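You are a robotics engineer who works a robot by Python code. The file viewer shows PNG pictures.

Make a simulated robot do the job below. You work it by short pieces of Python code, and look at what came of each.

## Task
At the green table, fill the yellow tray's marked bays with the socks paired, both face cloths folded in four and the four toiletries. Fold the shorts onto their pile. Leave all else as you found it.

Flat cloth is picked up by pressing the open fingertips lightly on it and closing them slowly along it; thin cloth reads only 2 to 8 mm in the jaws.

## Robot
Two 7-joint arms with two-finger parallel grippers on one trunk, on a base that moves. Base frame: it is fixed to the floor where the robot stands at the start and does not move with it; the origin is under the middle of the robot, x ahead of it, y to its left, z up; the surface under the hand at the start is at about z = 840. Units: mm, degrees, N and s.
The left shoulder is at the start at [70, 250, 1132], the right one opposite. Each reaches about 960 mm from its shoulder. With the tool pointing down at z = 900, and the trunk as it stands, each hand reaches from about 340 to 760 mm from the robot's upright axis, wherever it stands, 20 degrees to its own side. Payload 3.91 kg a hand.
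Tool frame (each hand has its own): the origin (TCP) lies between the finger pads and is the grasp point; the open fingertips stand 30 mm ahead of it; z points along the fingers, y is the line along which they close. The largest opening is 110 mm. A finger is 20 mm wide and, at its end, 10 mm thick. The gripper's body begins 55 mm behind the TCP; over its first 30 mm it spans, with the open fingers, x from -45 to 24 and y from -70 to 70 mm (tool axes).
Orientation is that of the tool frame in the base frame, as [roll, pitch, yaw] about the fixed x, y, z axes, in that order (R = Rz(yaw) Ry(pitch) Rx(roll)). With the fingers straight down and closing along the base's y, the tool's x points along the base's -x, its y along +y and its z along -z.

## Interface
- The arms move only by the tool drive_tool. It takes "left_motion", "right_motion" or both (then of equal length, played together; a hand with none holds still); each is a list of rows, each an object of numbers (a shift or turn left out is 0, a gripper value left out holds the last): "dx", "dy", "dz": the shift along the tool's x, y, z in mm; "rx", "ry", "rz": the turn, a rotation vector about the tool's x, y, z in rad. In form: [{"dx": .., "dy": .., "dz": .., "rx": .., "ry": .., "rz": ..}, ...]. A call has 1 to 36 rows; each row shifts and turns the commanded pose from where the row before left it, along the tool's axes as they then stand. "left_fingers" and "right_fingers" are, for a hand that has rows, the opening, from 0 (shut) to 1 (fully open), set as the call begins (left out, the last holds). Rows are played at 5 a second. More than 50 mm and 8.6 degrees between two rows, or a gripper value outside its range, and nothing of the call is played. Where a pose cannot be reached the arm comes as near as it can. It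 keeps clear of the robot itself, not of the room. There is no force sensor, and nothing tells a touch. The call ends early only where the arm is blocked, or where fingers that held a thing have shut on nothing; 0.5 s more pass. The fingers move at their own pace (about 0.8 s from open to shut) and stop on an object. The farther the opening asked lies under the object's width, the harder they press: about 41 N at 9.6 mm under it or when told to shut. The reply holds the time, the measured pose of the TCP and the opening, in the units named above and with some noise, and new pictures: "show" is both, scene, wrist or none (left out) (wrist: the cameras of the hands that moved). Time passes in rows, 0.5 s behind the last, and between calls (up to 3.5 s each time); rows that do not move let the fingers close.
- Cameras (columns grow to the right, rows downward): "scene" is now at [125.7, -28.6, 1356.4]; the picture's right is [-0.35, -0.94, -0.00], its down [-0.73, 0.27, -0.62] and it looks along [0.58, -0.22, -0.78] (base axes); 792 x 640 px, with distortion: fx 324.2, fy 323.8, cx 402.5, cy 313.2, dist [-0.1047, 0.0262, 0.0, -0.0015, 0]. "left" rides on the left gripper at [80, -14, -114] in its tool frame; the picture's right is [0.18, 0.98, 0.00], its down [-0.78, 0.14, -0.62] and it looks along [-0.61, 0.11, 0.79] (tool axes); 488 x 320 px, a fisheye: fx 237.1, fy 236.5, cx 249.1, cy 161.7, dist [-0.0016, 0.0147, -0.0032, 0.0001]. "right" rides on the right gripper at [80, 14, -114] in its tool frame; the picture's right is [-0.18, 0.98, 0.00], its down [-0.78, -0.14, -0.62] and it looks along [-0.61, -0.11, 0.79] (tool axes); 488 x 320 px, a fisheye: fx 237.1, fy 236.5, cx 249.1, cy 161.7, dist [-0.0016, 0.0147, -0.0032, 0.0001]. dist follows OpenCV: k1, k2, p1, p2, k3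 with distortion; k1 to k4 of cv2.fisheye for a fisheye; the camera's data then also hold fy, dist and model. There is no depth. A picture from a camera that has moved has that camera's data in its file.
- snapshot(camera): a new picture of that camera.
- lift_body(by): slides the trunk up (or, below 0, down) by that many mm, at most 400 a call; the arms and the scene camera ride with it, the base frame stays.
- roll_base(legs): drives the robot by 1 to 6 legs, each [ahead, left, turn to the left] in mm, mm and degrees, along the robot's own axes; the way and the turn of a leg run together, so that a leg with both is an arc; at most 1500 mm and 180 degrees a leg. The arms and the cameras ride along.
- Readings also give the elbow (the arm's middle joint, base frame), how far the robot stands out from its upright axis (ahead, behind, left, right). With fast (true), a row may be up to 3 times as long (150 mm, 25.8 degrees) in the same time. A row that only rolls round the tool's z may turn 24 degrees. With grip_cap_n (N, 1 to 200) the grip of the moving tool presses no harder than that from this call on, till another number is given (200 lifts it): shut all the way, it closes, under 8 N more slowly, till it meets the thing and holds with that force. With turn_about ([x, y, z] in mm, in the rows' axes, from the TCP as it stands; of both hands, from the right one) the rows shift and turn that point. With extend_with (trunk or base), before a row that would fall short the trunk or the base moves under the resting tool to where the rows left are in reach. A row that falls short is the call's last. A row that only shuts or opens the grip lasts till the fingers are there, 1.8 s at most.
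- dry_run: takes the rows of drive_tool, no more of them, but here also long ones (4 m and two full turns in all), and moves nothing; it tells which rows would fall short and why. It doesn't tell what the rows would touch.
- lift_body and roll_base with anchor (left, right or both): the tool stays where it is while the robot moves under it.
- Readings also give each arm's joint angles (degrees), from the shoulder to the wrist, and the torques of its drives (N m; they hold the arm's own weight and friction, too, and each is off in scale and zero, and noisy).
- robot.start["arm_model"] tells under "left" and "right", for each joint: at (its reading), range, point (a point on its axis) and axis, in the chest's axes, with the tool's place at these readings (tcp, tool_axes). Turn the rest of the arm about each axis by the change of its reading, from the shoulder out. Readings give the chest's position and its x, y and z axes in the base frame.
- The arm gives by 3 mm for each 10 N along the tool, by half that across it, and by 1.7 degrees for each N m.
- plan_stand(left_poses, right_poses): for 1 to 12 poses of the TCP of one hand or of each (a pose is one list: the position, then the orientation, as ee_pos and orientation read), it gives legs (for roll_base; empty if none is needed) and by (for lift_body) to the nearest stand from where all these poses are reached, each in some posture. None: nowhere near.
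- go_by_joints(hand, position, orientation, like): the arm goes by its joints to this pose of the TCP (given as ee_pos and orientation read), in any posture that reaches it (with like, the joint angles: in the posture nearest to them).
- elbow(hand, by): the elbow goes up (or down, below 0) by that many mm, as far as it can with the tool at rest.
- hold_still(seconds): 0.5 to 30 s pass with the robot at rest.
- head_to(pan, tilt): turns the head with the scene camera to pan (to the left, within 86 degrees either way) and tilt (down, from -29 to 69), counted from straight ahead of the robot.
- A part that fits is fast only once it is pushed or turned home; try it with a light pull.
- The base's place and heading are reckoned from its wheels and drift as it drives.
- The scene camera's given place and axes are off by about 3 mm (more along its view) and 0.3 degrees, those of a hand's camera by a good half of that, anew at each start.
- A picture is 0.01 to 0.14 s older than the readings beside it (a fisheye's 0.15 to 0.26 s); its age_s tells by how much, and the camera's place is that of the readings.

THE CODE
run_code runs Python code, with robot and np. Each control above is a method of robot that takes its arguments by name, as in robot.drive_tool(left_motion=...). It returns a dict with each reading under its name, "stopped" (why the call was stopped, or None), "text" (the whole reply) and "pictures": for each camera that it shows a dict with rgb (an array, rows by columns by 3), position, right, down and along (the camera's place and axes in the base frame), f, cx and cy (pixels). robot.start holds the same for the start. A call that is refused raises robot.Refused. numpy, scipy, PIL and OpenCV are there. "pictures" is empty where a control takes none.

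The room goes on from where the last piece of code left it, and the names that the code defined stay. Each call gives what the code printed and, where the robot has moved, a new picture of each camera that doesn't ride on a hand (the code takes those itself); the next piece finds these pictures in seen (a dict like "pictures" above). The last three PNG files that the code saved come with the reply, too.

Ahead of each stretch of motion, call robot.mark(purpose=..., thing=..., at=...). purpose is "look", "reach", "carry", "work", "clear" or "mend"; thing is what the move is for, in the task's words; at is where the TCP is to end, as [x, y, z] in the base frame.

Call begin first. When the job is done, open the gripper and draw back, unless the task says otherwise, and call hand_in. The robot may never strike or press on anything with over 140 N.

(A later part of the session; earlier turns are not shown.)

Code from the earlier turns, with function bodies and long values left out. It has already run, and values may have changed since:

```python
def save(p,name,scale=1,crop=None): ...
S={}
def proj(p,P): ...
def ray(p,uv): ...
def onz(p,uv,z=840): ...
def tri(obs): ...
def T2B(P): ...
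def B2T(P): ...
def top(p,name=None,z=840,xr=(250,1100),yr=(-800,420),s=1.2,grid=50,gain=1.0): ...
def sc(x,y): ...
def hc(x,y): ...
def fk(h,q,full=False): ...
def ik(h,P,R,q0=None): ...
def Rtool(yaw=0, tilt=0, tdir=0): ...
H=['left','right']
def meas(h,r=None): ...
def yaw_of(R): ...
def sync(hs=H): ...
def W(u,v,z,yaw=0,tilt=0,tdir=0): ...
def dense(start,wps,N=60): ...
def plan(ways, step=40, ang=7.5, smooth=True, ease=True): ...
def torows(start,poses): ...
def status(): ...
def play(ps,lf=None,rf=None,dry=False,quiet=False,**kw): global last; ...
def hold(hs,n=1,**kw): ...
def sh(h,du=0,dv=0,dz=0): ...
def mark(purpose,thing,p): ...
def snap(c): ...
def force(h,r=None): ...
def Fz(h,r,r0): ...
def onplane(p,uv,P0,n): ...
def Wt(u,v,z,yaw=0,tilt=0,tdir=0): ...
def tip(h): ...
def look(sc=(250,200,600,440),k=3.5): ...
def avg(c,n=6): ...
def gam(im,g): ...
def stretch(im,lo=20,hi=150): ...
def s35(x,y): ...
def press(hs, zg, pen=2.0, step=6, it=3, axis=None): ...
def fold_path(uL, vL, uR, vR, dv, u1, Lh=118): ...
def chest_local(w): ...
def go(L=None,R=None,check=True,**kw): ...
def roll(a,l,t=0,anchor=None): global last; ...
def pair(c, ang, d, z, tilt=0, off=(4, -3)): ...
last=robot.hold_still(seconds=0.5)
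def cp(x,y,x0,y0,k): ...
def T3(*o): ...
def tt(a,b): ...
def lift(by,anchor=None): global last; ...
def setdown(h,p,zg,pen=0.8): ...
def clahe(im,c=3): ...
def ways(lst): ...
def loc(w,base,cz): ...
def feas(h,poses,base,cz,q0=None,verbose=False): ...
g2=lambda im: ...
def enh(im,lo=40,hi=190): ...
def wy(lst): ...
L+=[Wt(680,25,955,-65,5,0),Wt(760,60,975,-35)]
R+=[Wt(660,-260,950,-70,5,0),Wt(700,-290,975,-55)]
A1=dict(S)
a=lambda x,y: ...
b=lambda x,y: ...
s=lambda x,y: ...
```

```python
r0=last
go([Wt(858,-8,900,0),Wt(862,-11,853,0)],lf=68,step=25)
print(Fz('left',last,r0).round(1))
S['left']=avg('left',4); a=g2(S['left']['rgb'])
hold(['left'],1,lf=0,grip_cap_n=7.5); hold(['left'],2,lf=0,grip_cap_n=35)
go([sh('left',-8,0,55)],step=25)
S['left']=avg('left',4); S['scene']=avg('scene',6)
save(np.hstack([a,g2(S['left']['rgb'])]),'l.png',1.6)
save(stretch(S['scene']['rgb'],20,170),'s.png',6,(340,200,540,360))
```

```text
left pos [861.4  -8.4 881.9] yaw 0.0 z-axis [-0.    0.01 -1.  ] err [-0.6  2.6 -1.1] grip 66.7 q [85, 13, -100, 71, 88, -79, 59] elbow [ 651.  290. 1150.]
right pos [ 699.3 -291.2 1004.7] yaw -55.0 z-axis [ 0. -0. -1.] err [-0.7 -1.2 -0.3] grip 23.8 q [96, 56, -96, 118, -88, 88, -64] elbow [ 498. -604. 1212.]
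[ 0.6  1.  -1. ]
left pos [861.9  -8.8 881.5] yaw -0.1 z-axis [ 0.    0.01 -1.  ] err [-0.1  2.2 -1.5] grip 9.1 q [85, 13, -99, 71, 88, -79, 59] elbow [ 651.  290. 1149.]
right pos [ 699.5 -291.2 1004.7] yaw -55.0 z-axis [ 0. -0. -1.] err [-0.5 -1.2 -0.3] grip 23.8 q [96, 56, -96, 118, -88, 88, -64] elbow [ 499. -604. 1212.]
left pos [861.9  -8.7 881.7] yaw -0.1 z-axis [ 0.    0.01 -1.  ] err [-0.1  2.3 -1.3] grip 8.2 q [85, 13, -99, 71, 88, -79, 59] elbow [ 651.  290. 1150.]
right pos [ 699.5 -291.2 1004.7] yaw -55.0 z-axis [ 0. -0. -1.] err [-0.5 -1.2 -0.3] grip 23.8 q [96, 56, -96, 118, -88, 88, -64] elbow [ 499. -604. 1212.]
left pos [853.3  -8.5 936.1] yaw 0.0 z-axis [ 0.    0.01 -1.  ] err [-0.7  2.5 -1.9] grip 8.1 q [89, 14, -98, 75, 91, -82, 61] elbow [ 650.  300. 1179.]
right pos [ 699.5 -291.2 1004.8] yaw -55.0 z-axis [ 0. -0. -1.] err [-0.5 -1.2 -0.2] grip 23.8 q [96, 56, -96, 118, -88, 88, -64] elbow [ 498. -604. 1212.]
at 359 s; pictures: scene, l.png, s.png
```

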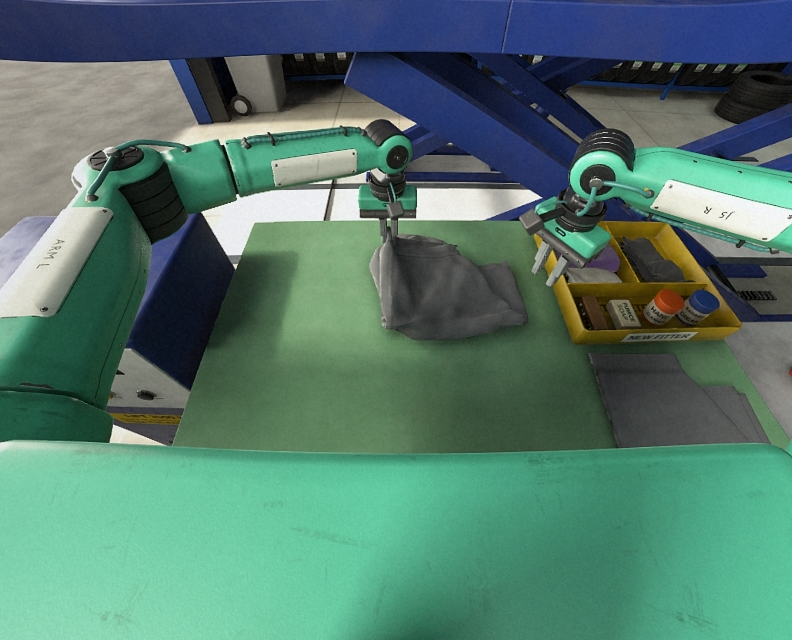

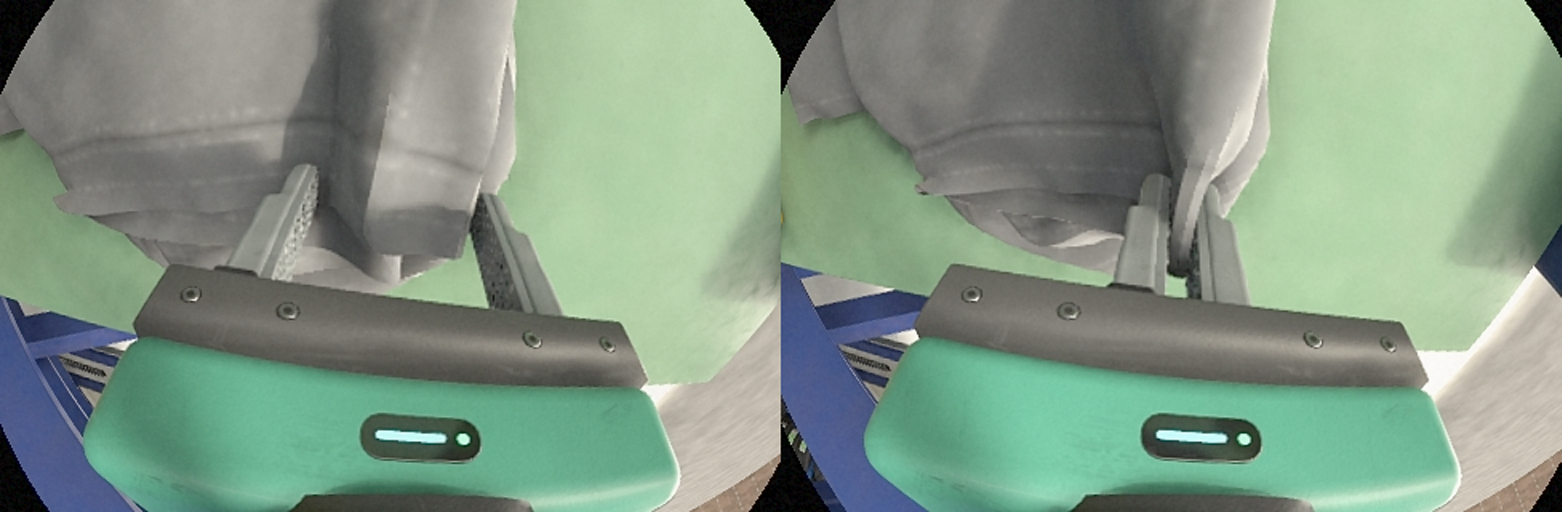

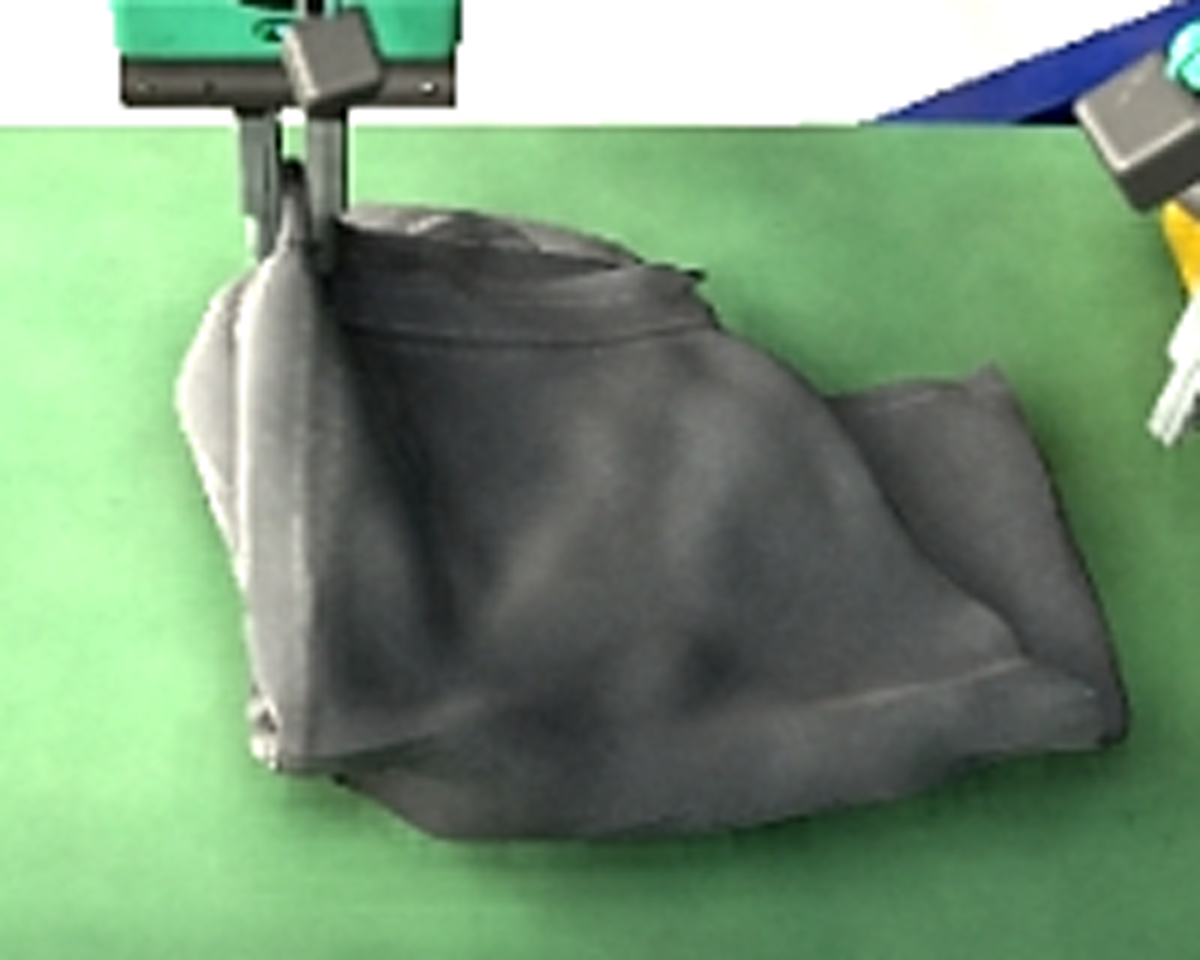

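```python
L=[Wt(800,-25,972,-30),Wt(715,-45,1015,-70),Wt(620,-45,1015,-110),Wt(535,-25,975,-150),Wt(492,-10,915,-180)]
mark('mend','shorts: reopen the crosswise fold',[492,-10,945])
go(L,step=30,ang=8.4)
S['left']=avg('left',4); S['scene']=avg('scene',8); S['right']=avg('right',4)
save(g2(np.hstack([S['left']['rgb'],S['right']['rgb']])),'l.png',1.6)
top(S['scene'],'t.png',z=855,xr=(450,1020),yr=(-350,150),s=2.0,gain=1.5)
```

```text
left pos [491.   -6.7 942.3] yaw -180.0 z-axis [ 0.    0.01 -1.  ] err [-1.   3.3 -2.7] grip 5.1 q [88, 18, -99, 136, 82, -86, -62] elbow [ 644.  326. 1169.]
right pos [ 699.5 -291.1 1004.7] yaw -55.0 z-axis [ 0. -0. -1.] err [-0.5 -1.1 -0.3] grip 23.8 q [97, 56, -96, 118, -88, 88, -64] elbow [ 499. -604. 1212.]
at 364 s; pictures: scene, l.png, t.png
```

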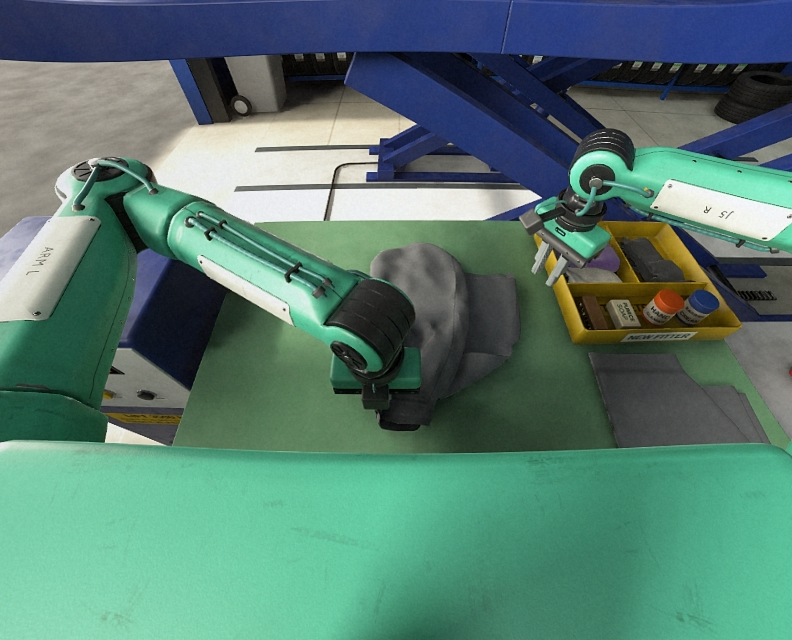

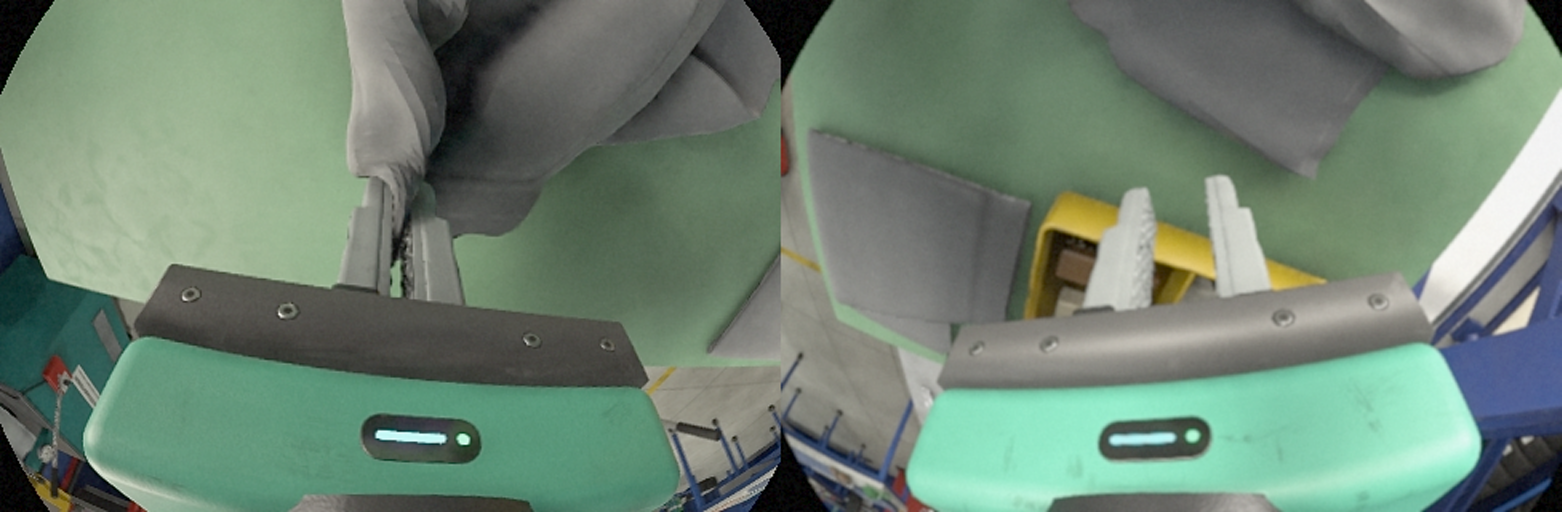

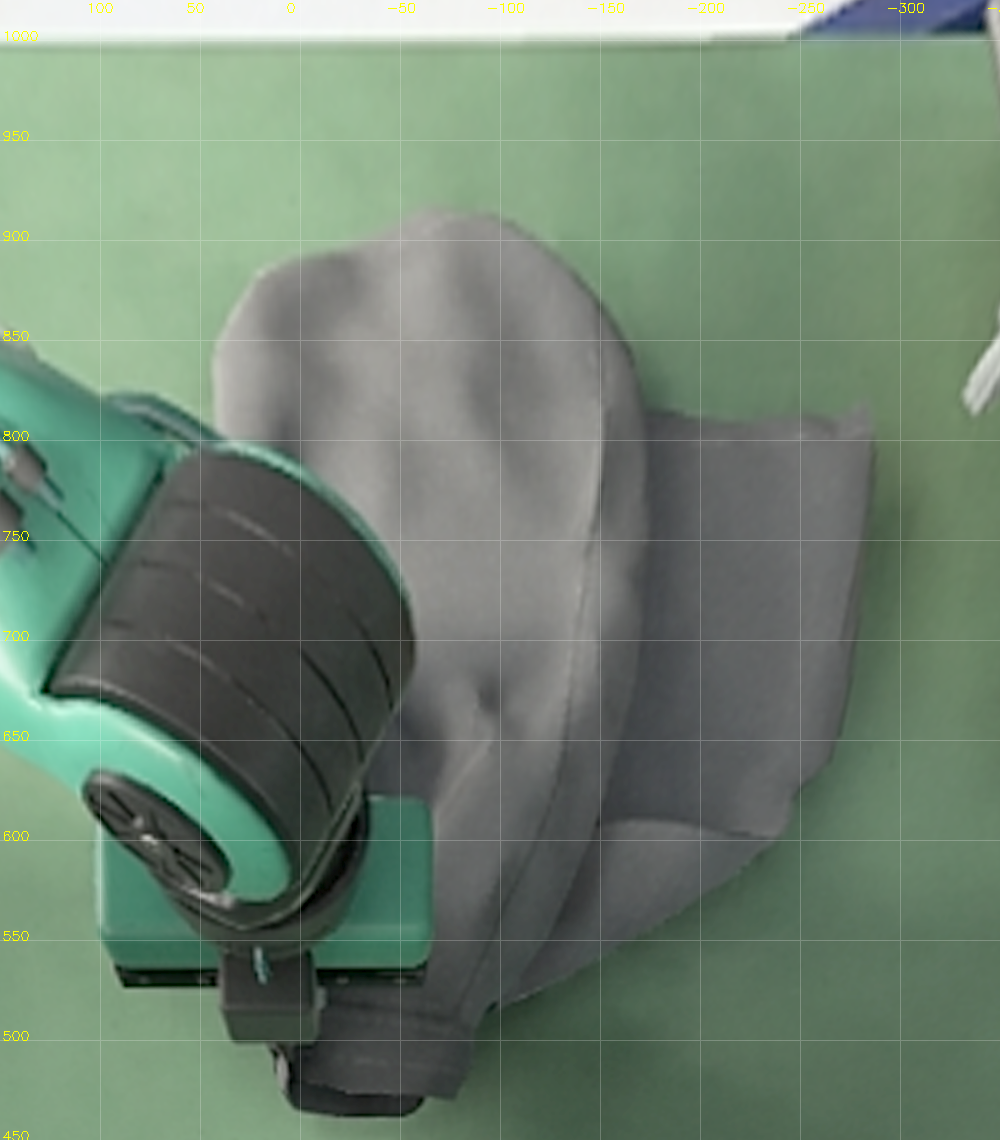

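```python
A2=dict(S)
mark('mend','shorts: inner hem of the upper leg',[850,0,885])
go(R=[Wt(800,-160,985,-25),Wt(865,-25,975,0)],rf=60,step=38,ang=8)
S['right']=avg('right',10)
save(stretch(S['right']['rgb'][0:210,60:420],40,170),'l.png',4.2)
save(stretch(A2['scene']['rgb'],30,150),'s.png',7,(355,232,530,392))
top(S['right'],'t.png',z=860,xr=(700,960),yr=(-300,100),s=3,grid=20,gain=1.6)
```

```text
left pos [491.3  -5.7 943.1] yaw 179.8 z-axis [ 0.    0.01 -1.  ] err [-0.7  4.3 -1.9] grip 5.1 q [88, 18, -99, 136, 82, -86, -62] elbow [ 644.  325. 1170.]
right pos [ 864.9  -25.6 1003.8] yaw -0.1 z-axis [-0.   -0.01 -1.  ] err [-0.1 -0.6 -1.2] grip 59.8 q [93, 10, -93, 70, -87, 89, -120] elbow [ 657. -334. 1206.]
at 367 s; pictures: scene, l.png, s.png, t.png
```

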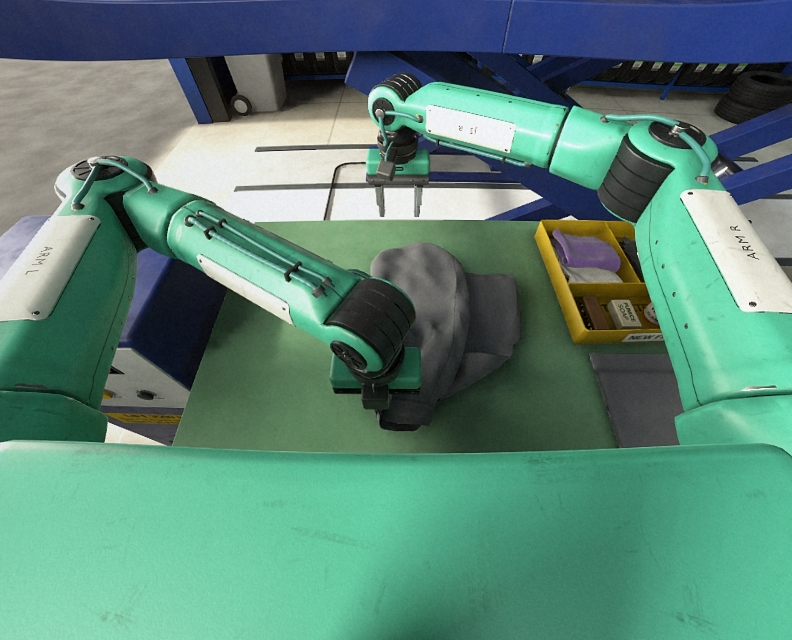

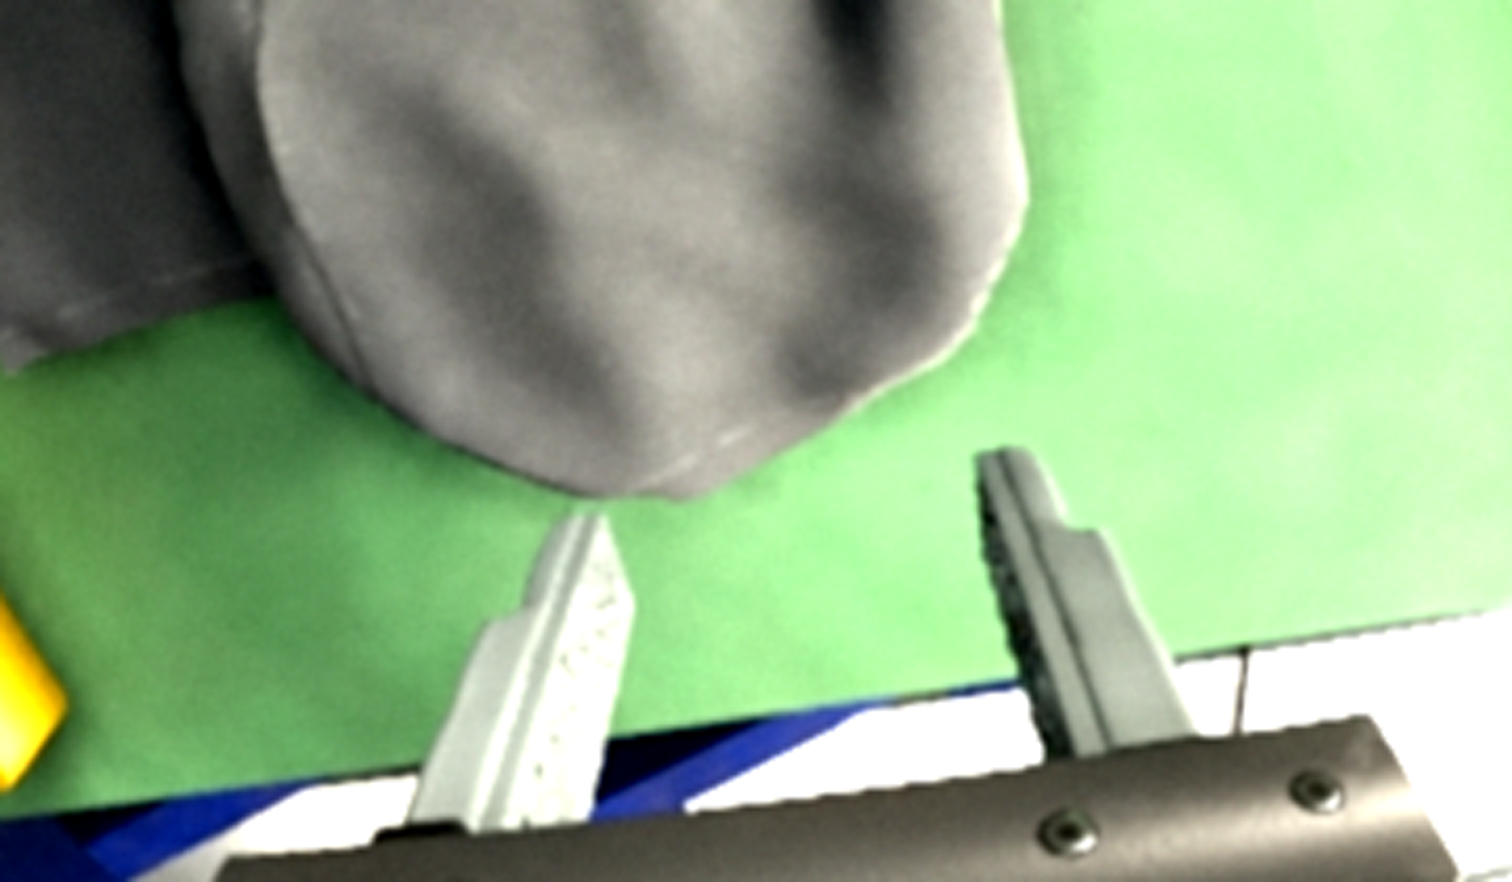

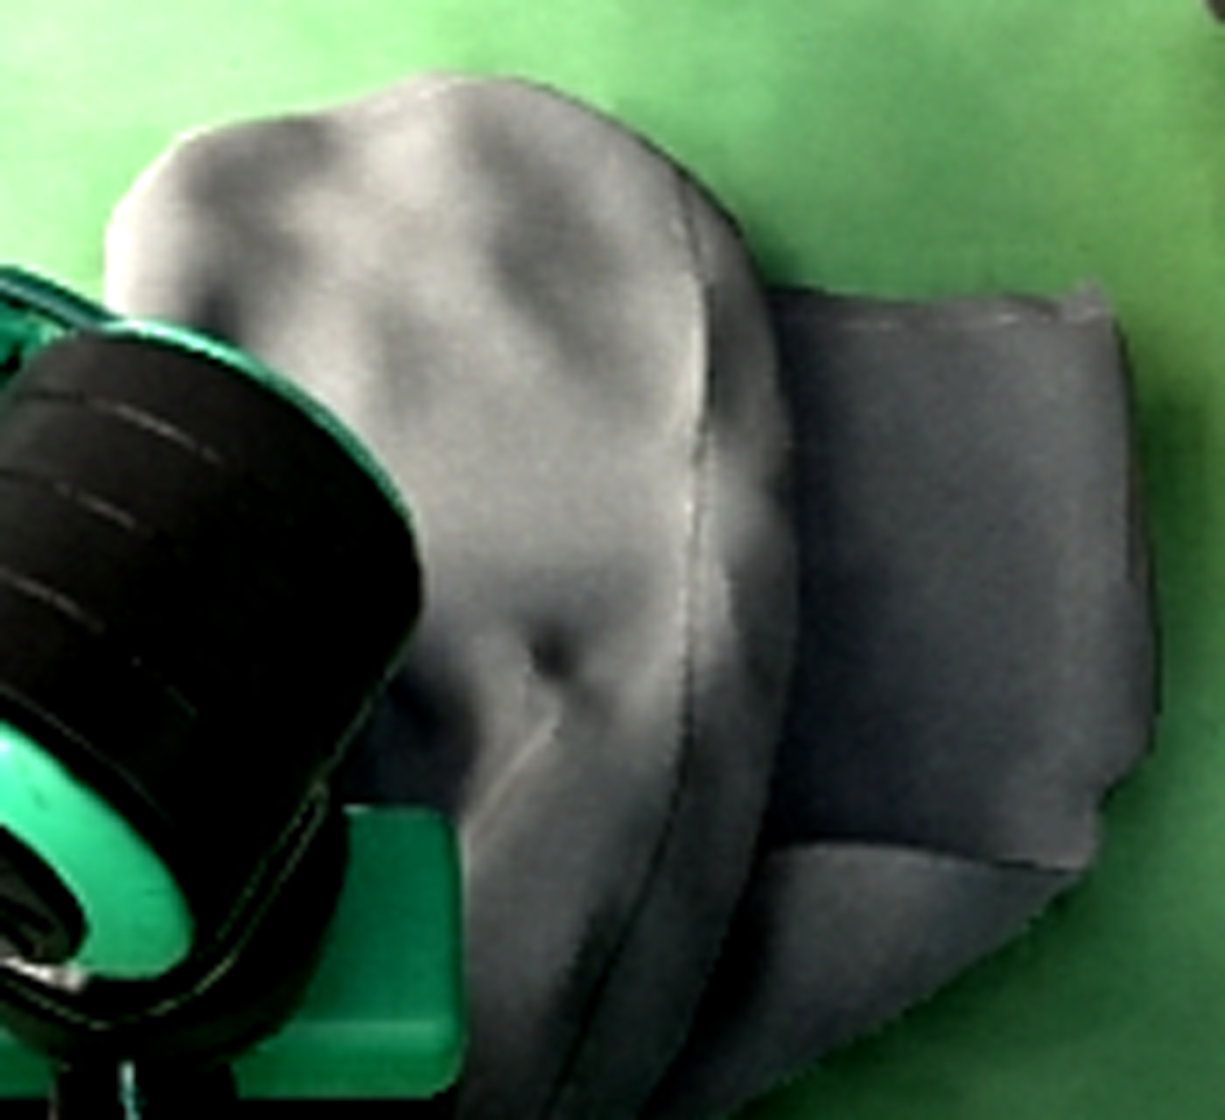

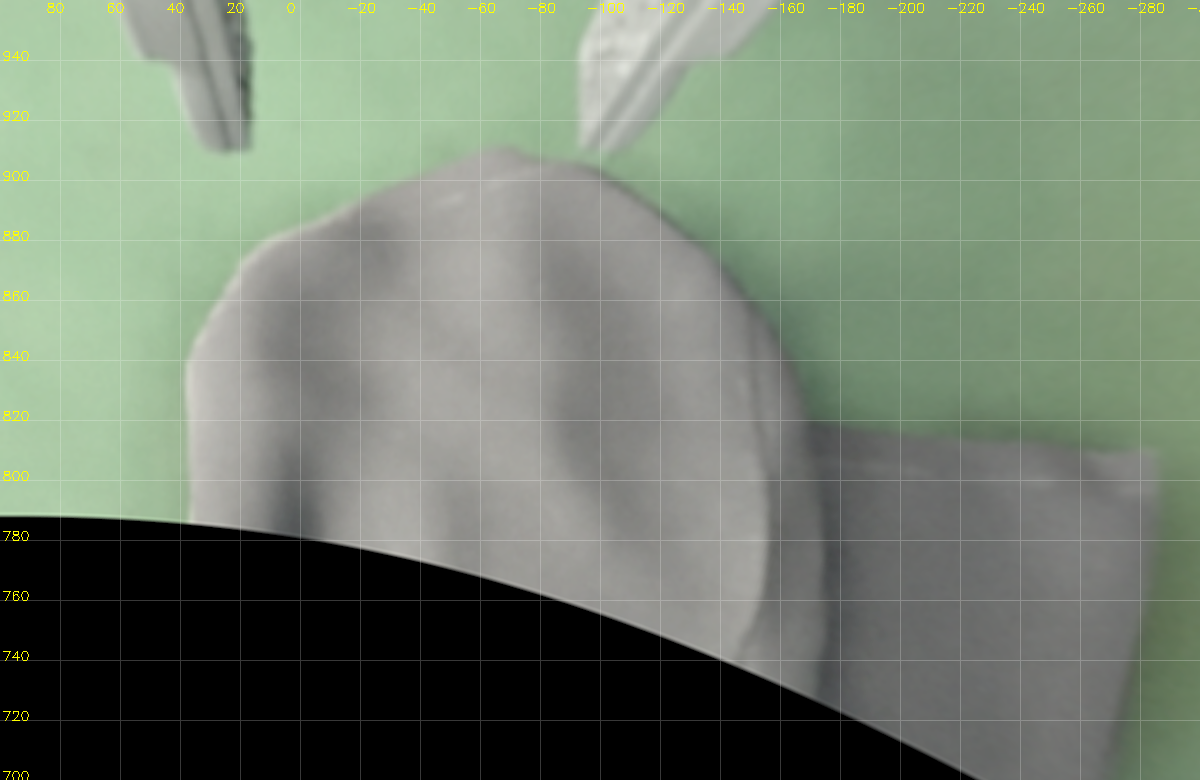

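```python
mark('mend','shorts: lay the waistband out',[480,130,885])
roll(-95,0,0,anchor='left')
L=[Wt(505,-25,990,-180),Wt(505,-40,1050,-180),Wt(490,0,1020,-180,5,-90),Wt(478,75,935,-180,12,-90),Wt(470,150,854,-180,18,-90)]
R=[Wt(750,-70,985,-10),Wt(730,-130,995,-25),Wt(700,-190,1000,-45),Wt(660,-240,1000,-65),Wt(620,-270,1000,-80)]
if go(L,R,dry=True):
    go(L,R,step=32)
    S['left']=avg('left',4); S['scene']=avg('scene',8); S['right']=avg('right',4)
    save(g2(np.hstack([S['left']['rgb'],S['right']['rgb']])),'l.png',1.6)
    top(S['scene'],'t.png',z=852,xr=(340,950),yr=(-330,270),s=1.9,gain=1.6)
```

```text
base [ 96.  -33.7] 0.1 None
14 rows: every row is in reach
left pos [470.2 158.8 882.9] yaw 179.9 z-axis [ 0.   -0.31 -0.95] err [ 0.2 -0.5  0.4] grip 5.2 q [74, 63, -98, 136, 74, -63, -106] elbow [ 355.  565. 1135.]
right pos [ 620.1 -270.9 1030.2] yaw -80.0 z-axis [ 0.  0. -1.] err [ 0.1 -0.9  0.2] grip 59.8 q [99, 53, -96, 115, -85, 88, -38] elbow [ 423. -589. 1228.]
at 373 s; pictures: scene, l.png, t.png
```

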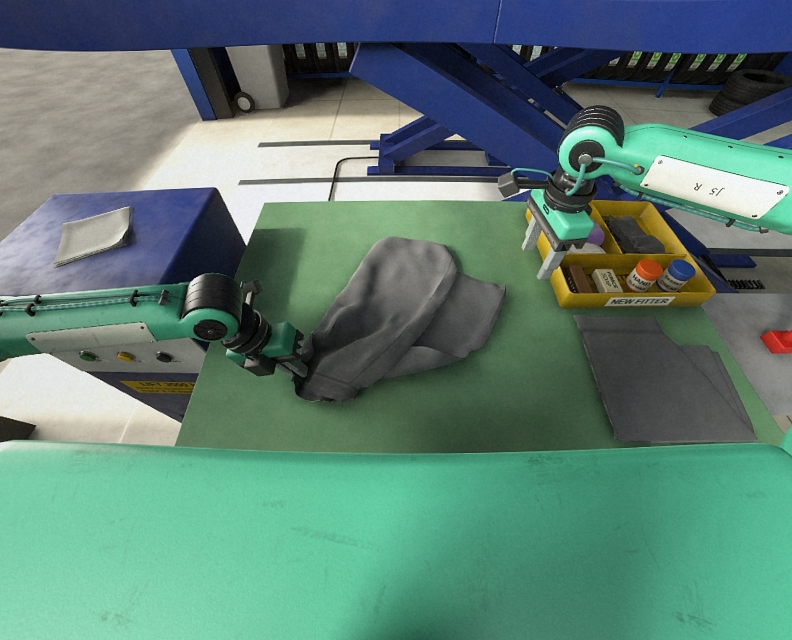

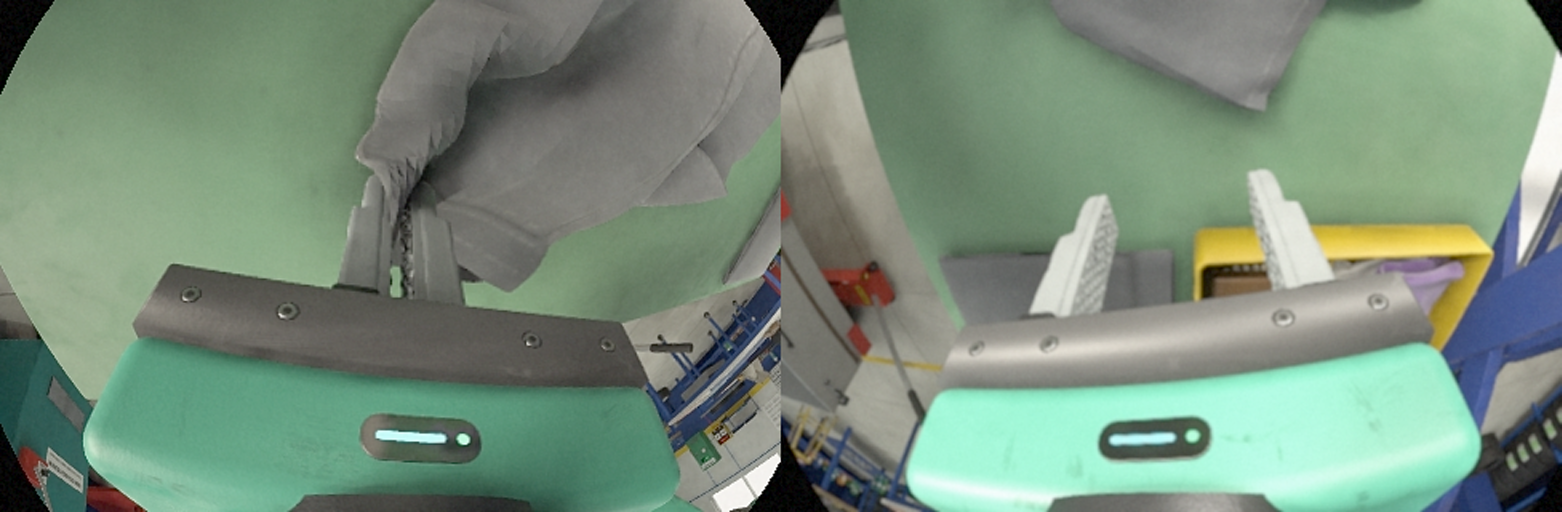

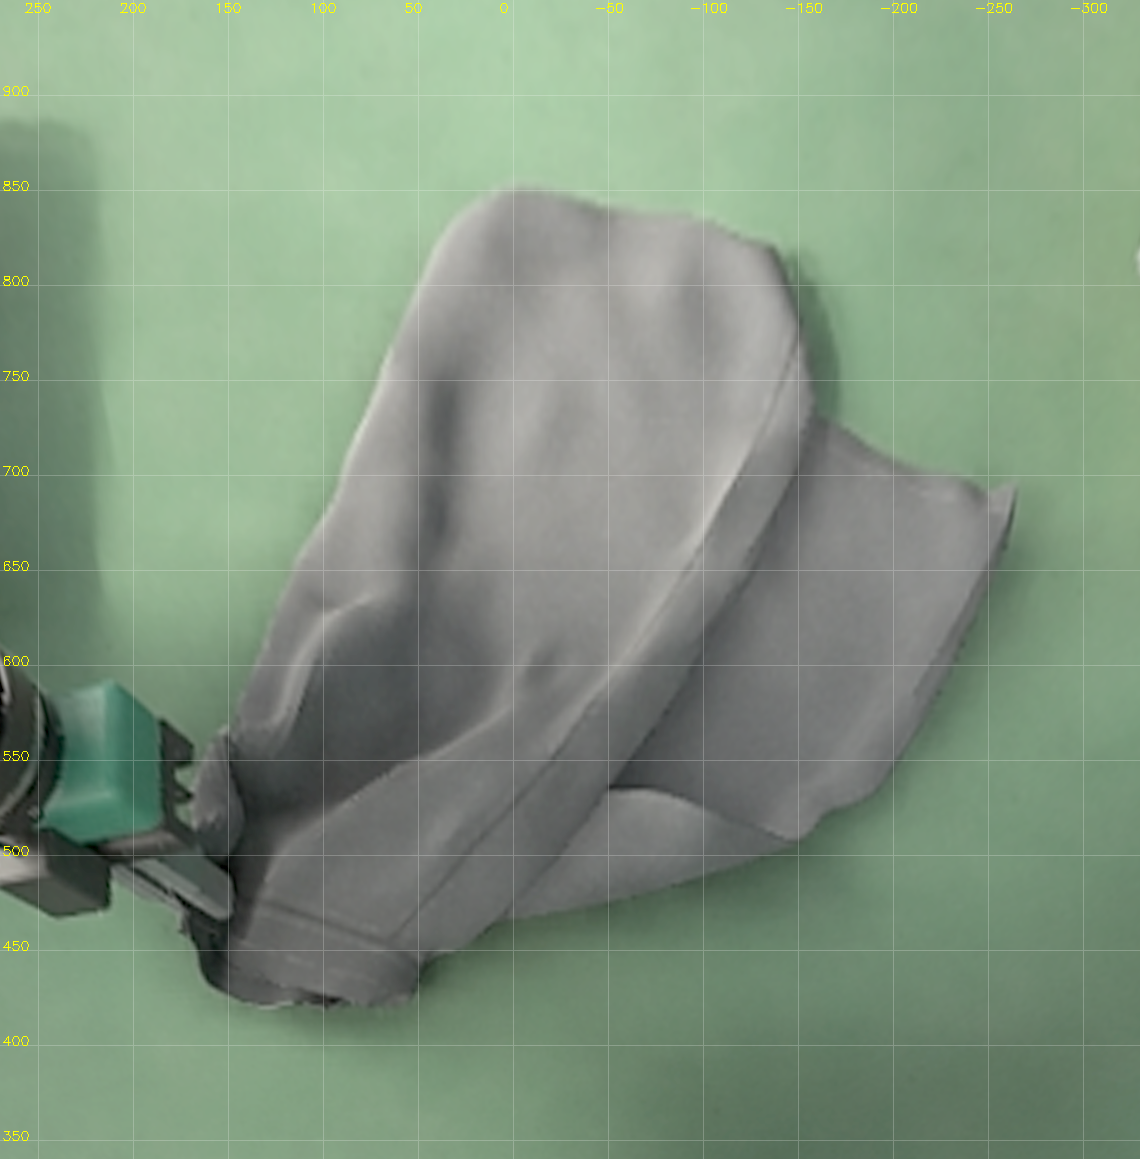

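```python
A3=dict(S)
mark('mend','shorts: upper waist corner',[438,66,882])
hold(['left'],2,lf=24,quiet=True)
go([Wt(470,165,868,-180,16,-90),Wt(462,150,915,-184,8,-90)],step=25,quiet=True)
A3['l2']=avg('left',3)
go([Wt(438,72,925,-195)],lf=62,step=30)
S['left']=avg('left',8); S['scene']=avg('scene',8)
save(np.hstack([stretch(A3['l2']['rgb'][60:220,220:400],40,190),stretch(S['left']['rgb'][50:210,160:340],40,190)]),'l.png',4.3)
save(stretch(S['scene']['rgb'],20,150),'s.png',8,(275,310,435,420))
top(S['left'],'t.png',z=856,xr=(380,560),yr=(-40,200),s=4,grid=20,gain=1.4)
```

```text
left pos [437.8  70.3 954.7] yaw 164.9 z-axis [-0.  0. -1.] err [-0.2 -1.7 -0.3] grip 62.1 q [86, 35, -96, 139, 82, -87, -92] elbow [ 501.  434. 1167.]
right pos [ 620.1 -271.1 1029.7] yaw -79.9 z-axis [ 0.  0. -1.] err [ 0.1 -1.1 -0.3] grip 59.8 q [99, 53, -96, 115, -85, 88, -38] elbow [ 423. -589. 1228.]
at 382 s; pictures: scene, l.png, s.png, t.png
```

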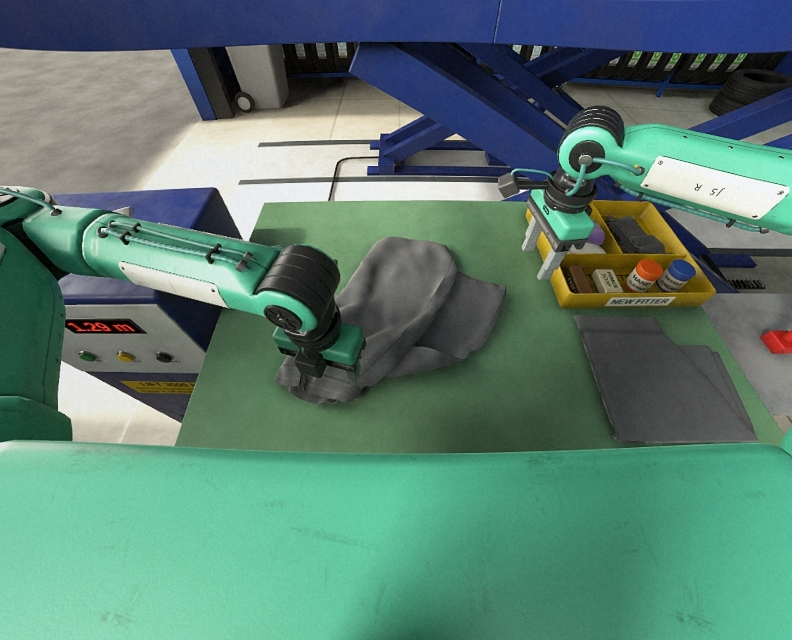

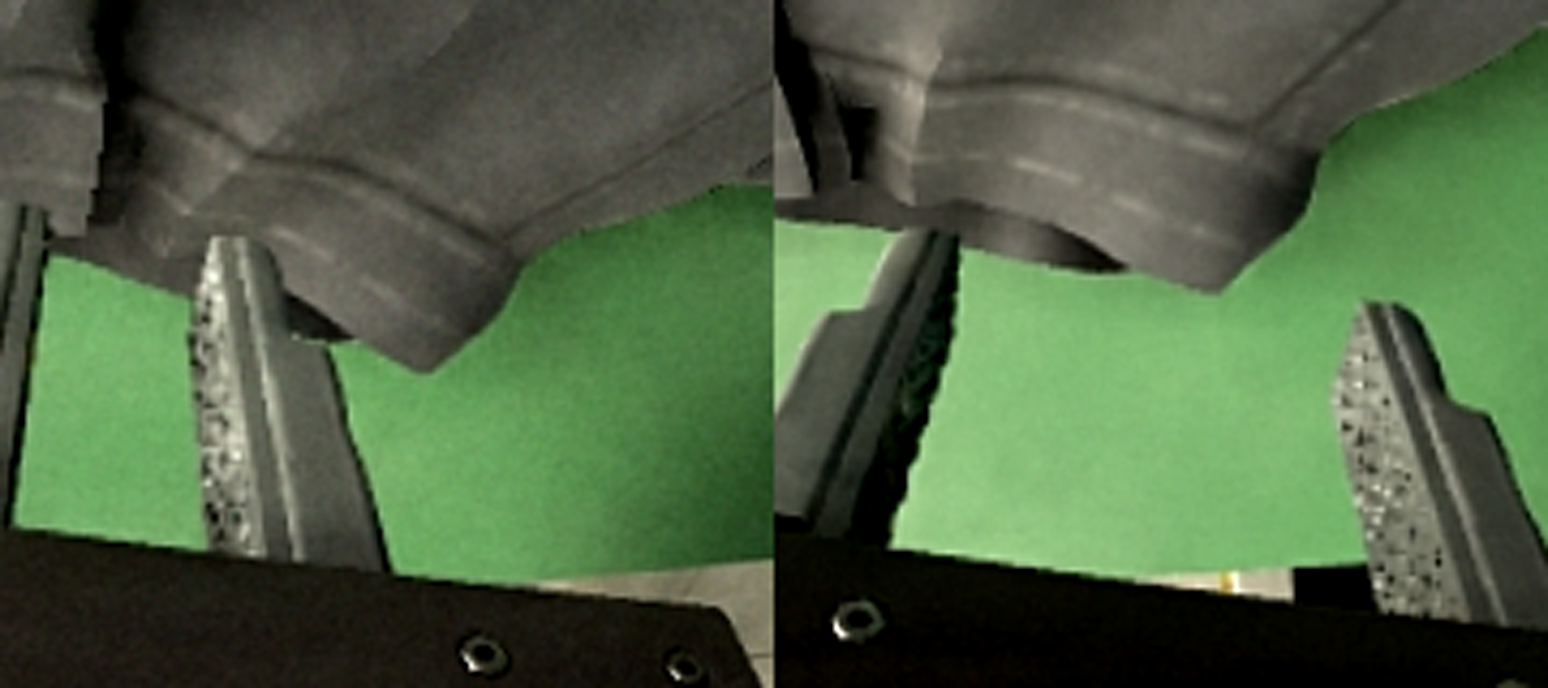

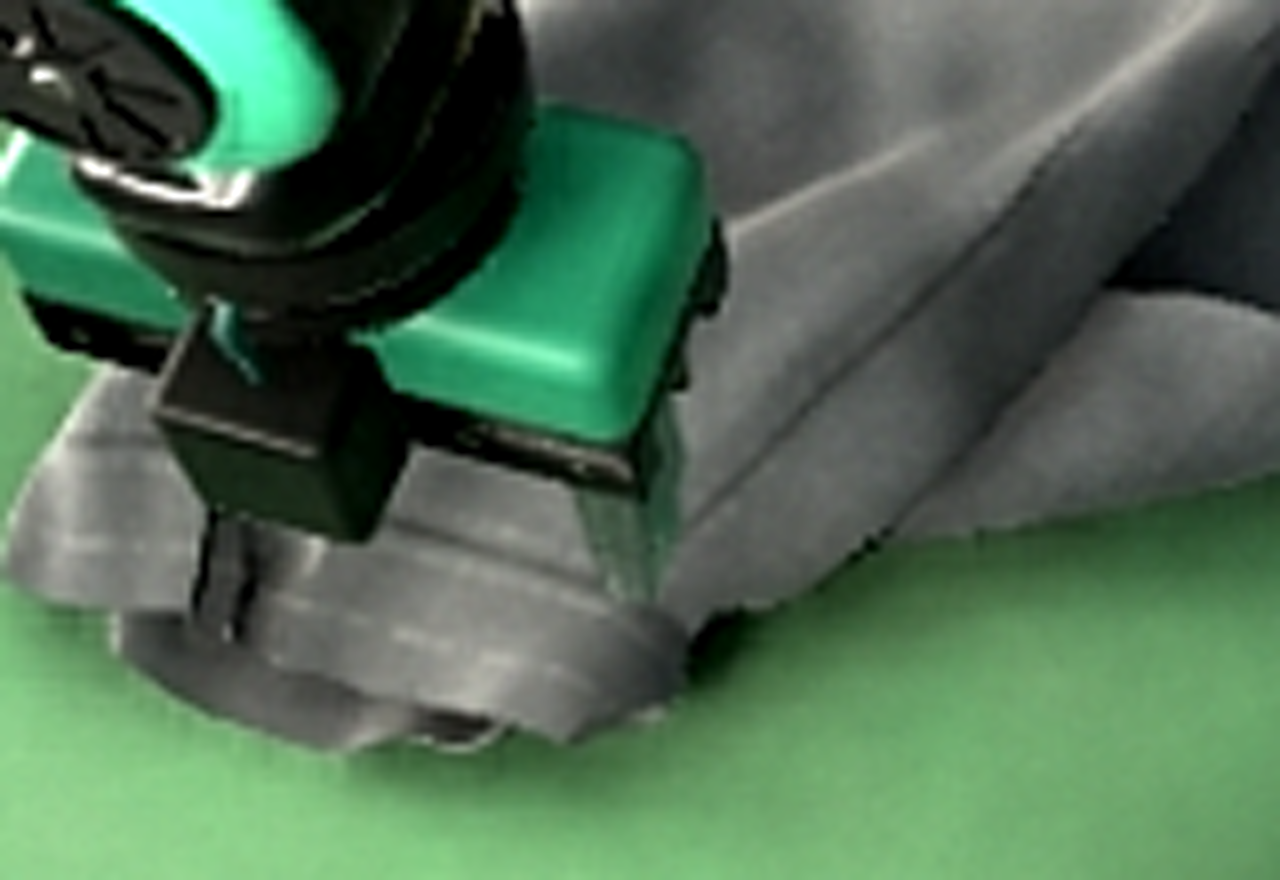

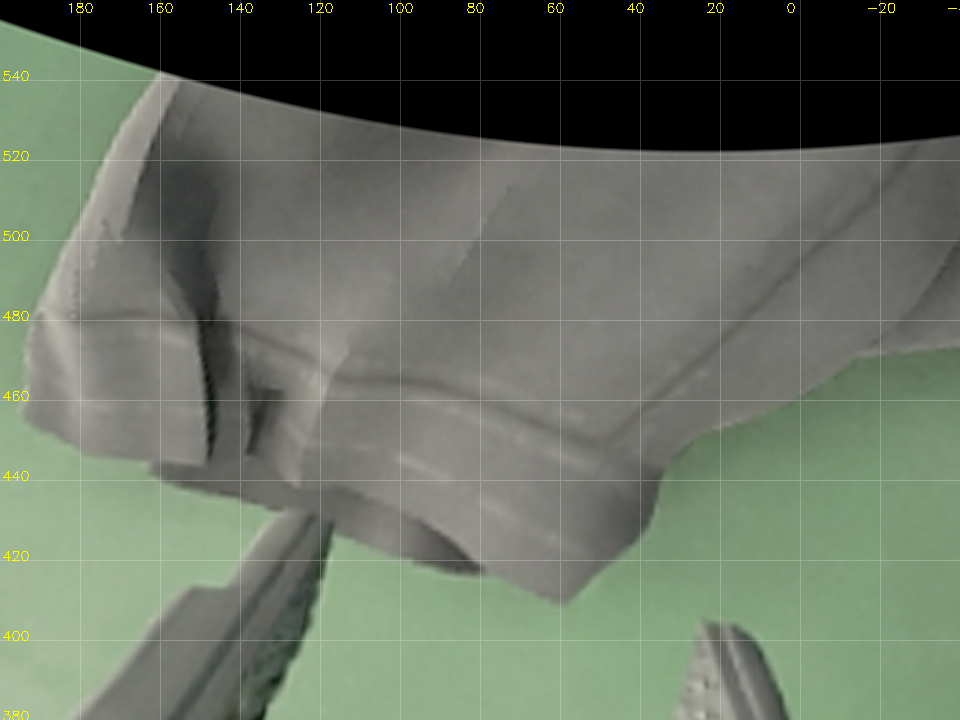

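```python
a=lambda x,y:np.array([220+(x+.5)/4.3-.5,60+(y+.5)/4.3-.5]); b=lambda x,y:np.array([160+(x-774+.5)/4.3-.5,50+(y+.5)/4.3-.5])
for nm,o in [('corner',[(A3['l2'],a(428,373)),(S['left'],b(1218,293))]),
             ('seam join',[(A3['l2'],a(505,247)),(S['left'],b(1255,133))]),
             ('band kink',[(A3['l2'],a(252,154)),(S['left'],b(925,80))])]:
    X,e=tri(o); print(nm,B2T(X).round(),e)
```

```text
corner [413.  59. 864.] [array([ 0. , -0.2]), array([-0.1,  0.2])]
seam join [450.  49. 864.] [array([ 0.1, -0.3]), array([-0.1,  0.4])]
band kink [468. 116. 864.] [array([ 0.3, -1. ]), array([-0.2,  1. ])]
at 382 s; pictures: none, as the robot has not moved
```

```python
r0=last
go([Wt(436,57,890,-195),Wt(436,56,850,-195)],lf=58,step=25,quiet=True)
print(Fz('left',last,r0).round(1))
S['left']=avg('left',3); a=g2(S['left']['rgb'])
hold(['left'],1,lf=0,grip_cap_n=7.5,quiet=True); hold(['left'],2,lf=0,grip_cap_n=40,quiet=True); print(last['left_grip_width'])
mark('mend','shorts: open the waistband to the left',[470,300,1000])
go([Wt(438,75,905,-193),Wt(445,135,965,-190)],step=28)
S['left']=avg('left',4); S['scene']=avg('scene',6)
save(np.hstack([a,g2(S['left']['rgb'])]),'l.png',1.6)
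save(stretch(S['scene']['rgb'],20,150),'s.png',4.5,(240,225,520,435))
```

```text
[ 2.6 -3.  -2.7]
3.3
left pos [444.7 134.3 994.6] yaw 169.8 z-axis [-0.  0. -1.] err [-0.3 -0.7 -0.4] grip 3.2 q [91, 49, -92, 142, 89, -89, -97] elbow [ 444.  505. 1195.]
right pos [ 620.1 -271.  1029.7] yaw -79.9 z-axis [ 0.  0. -1.] err [ 0.1 -1.  -0.3] grip 59.8 q [99, 53, -96, 115, -85, 88, -38] elbow [ 423. -589. 1228.]
at 391 s; pictures: scene, l.png, s.png
```

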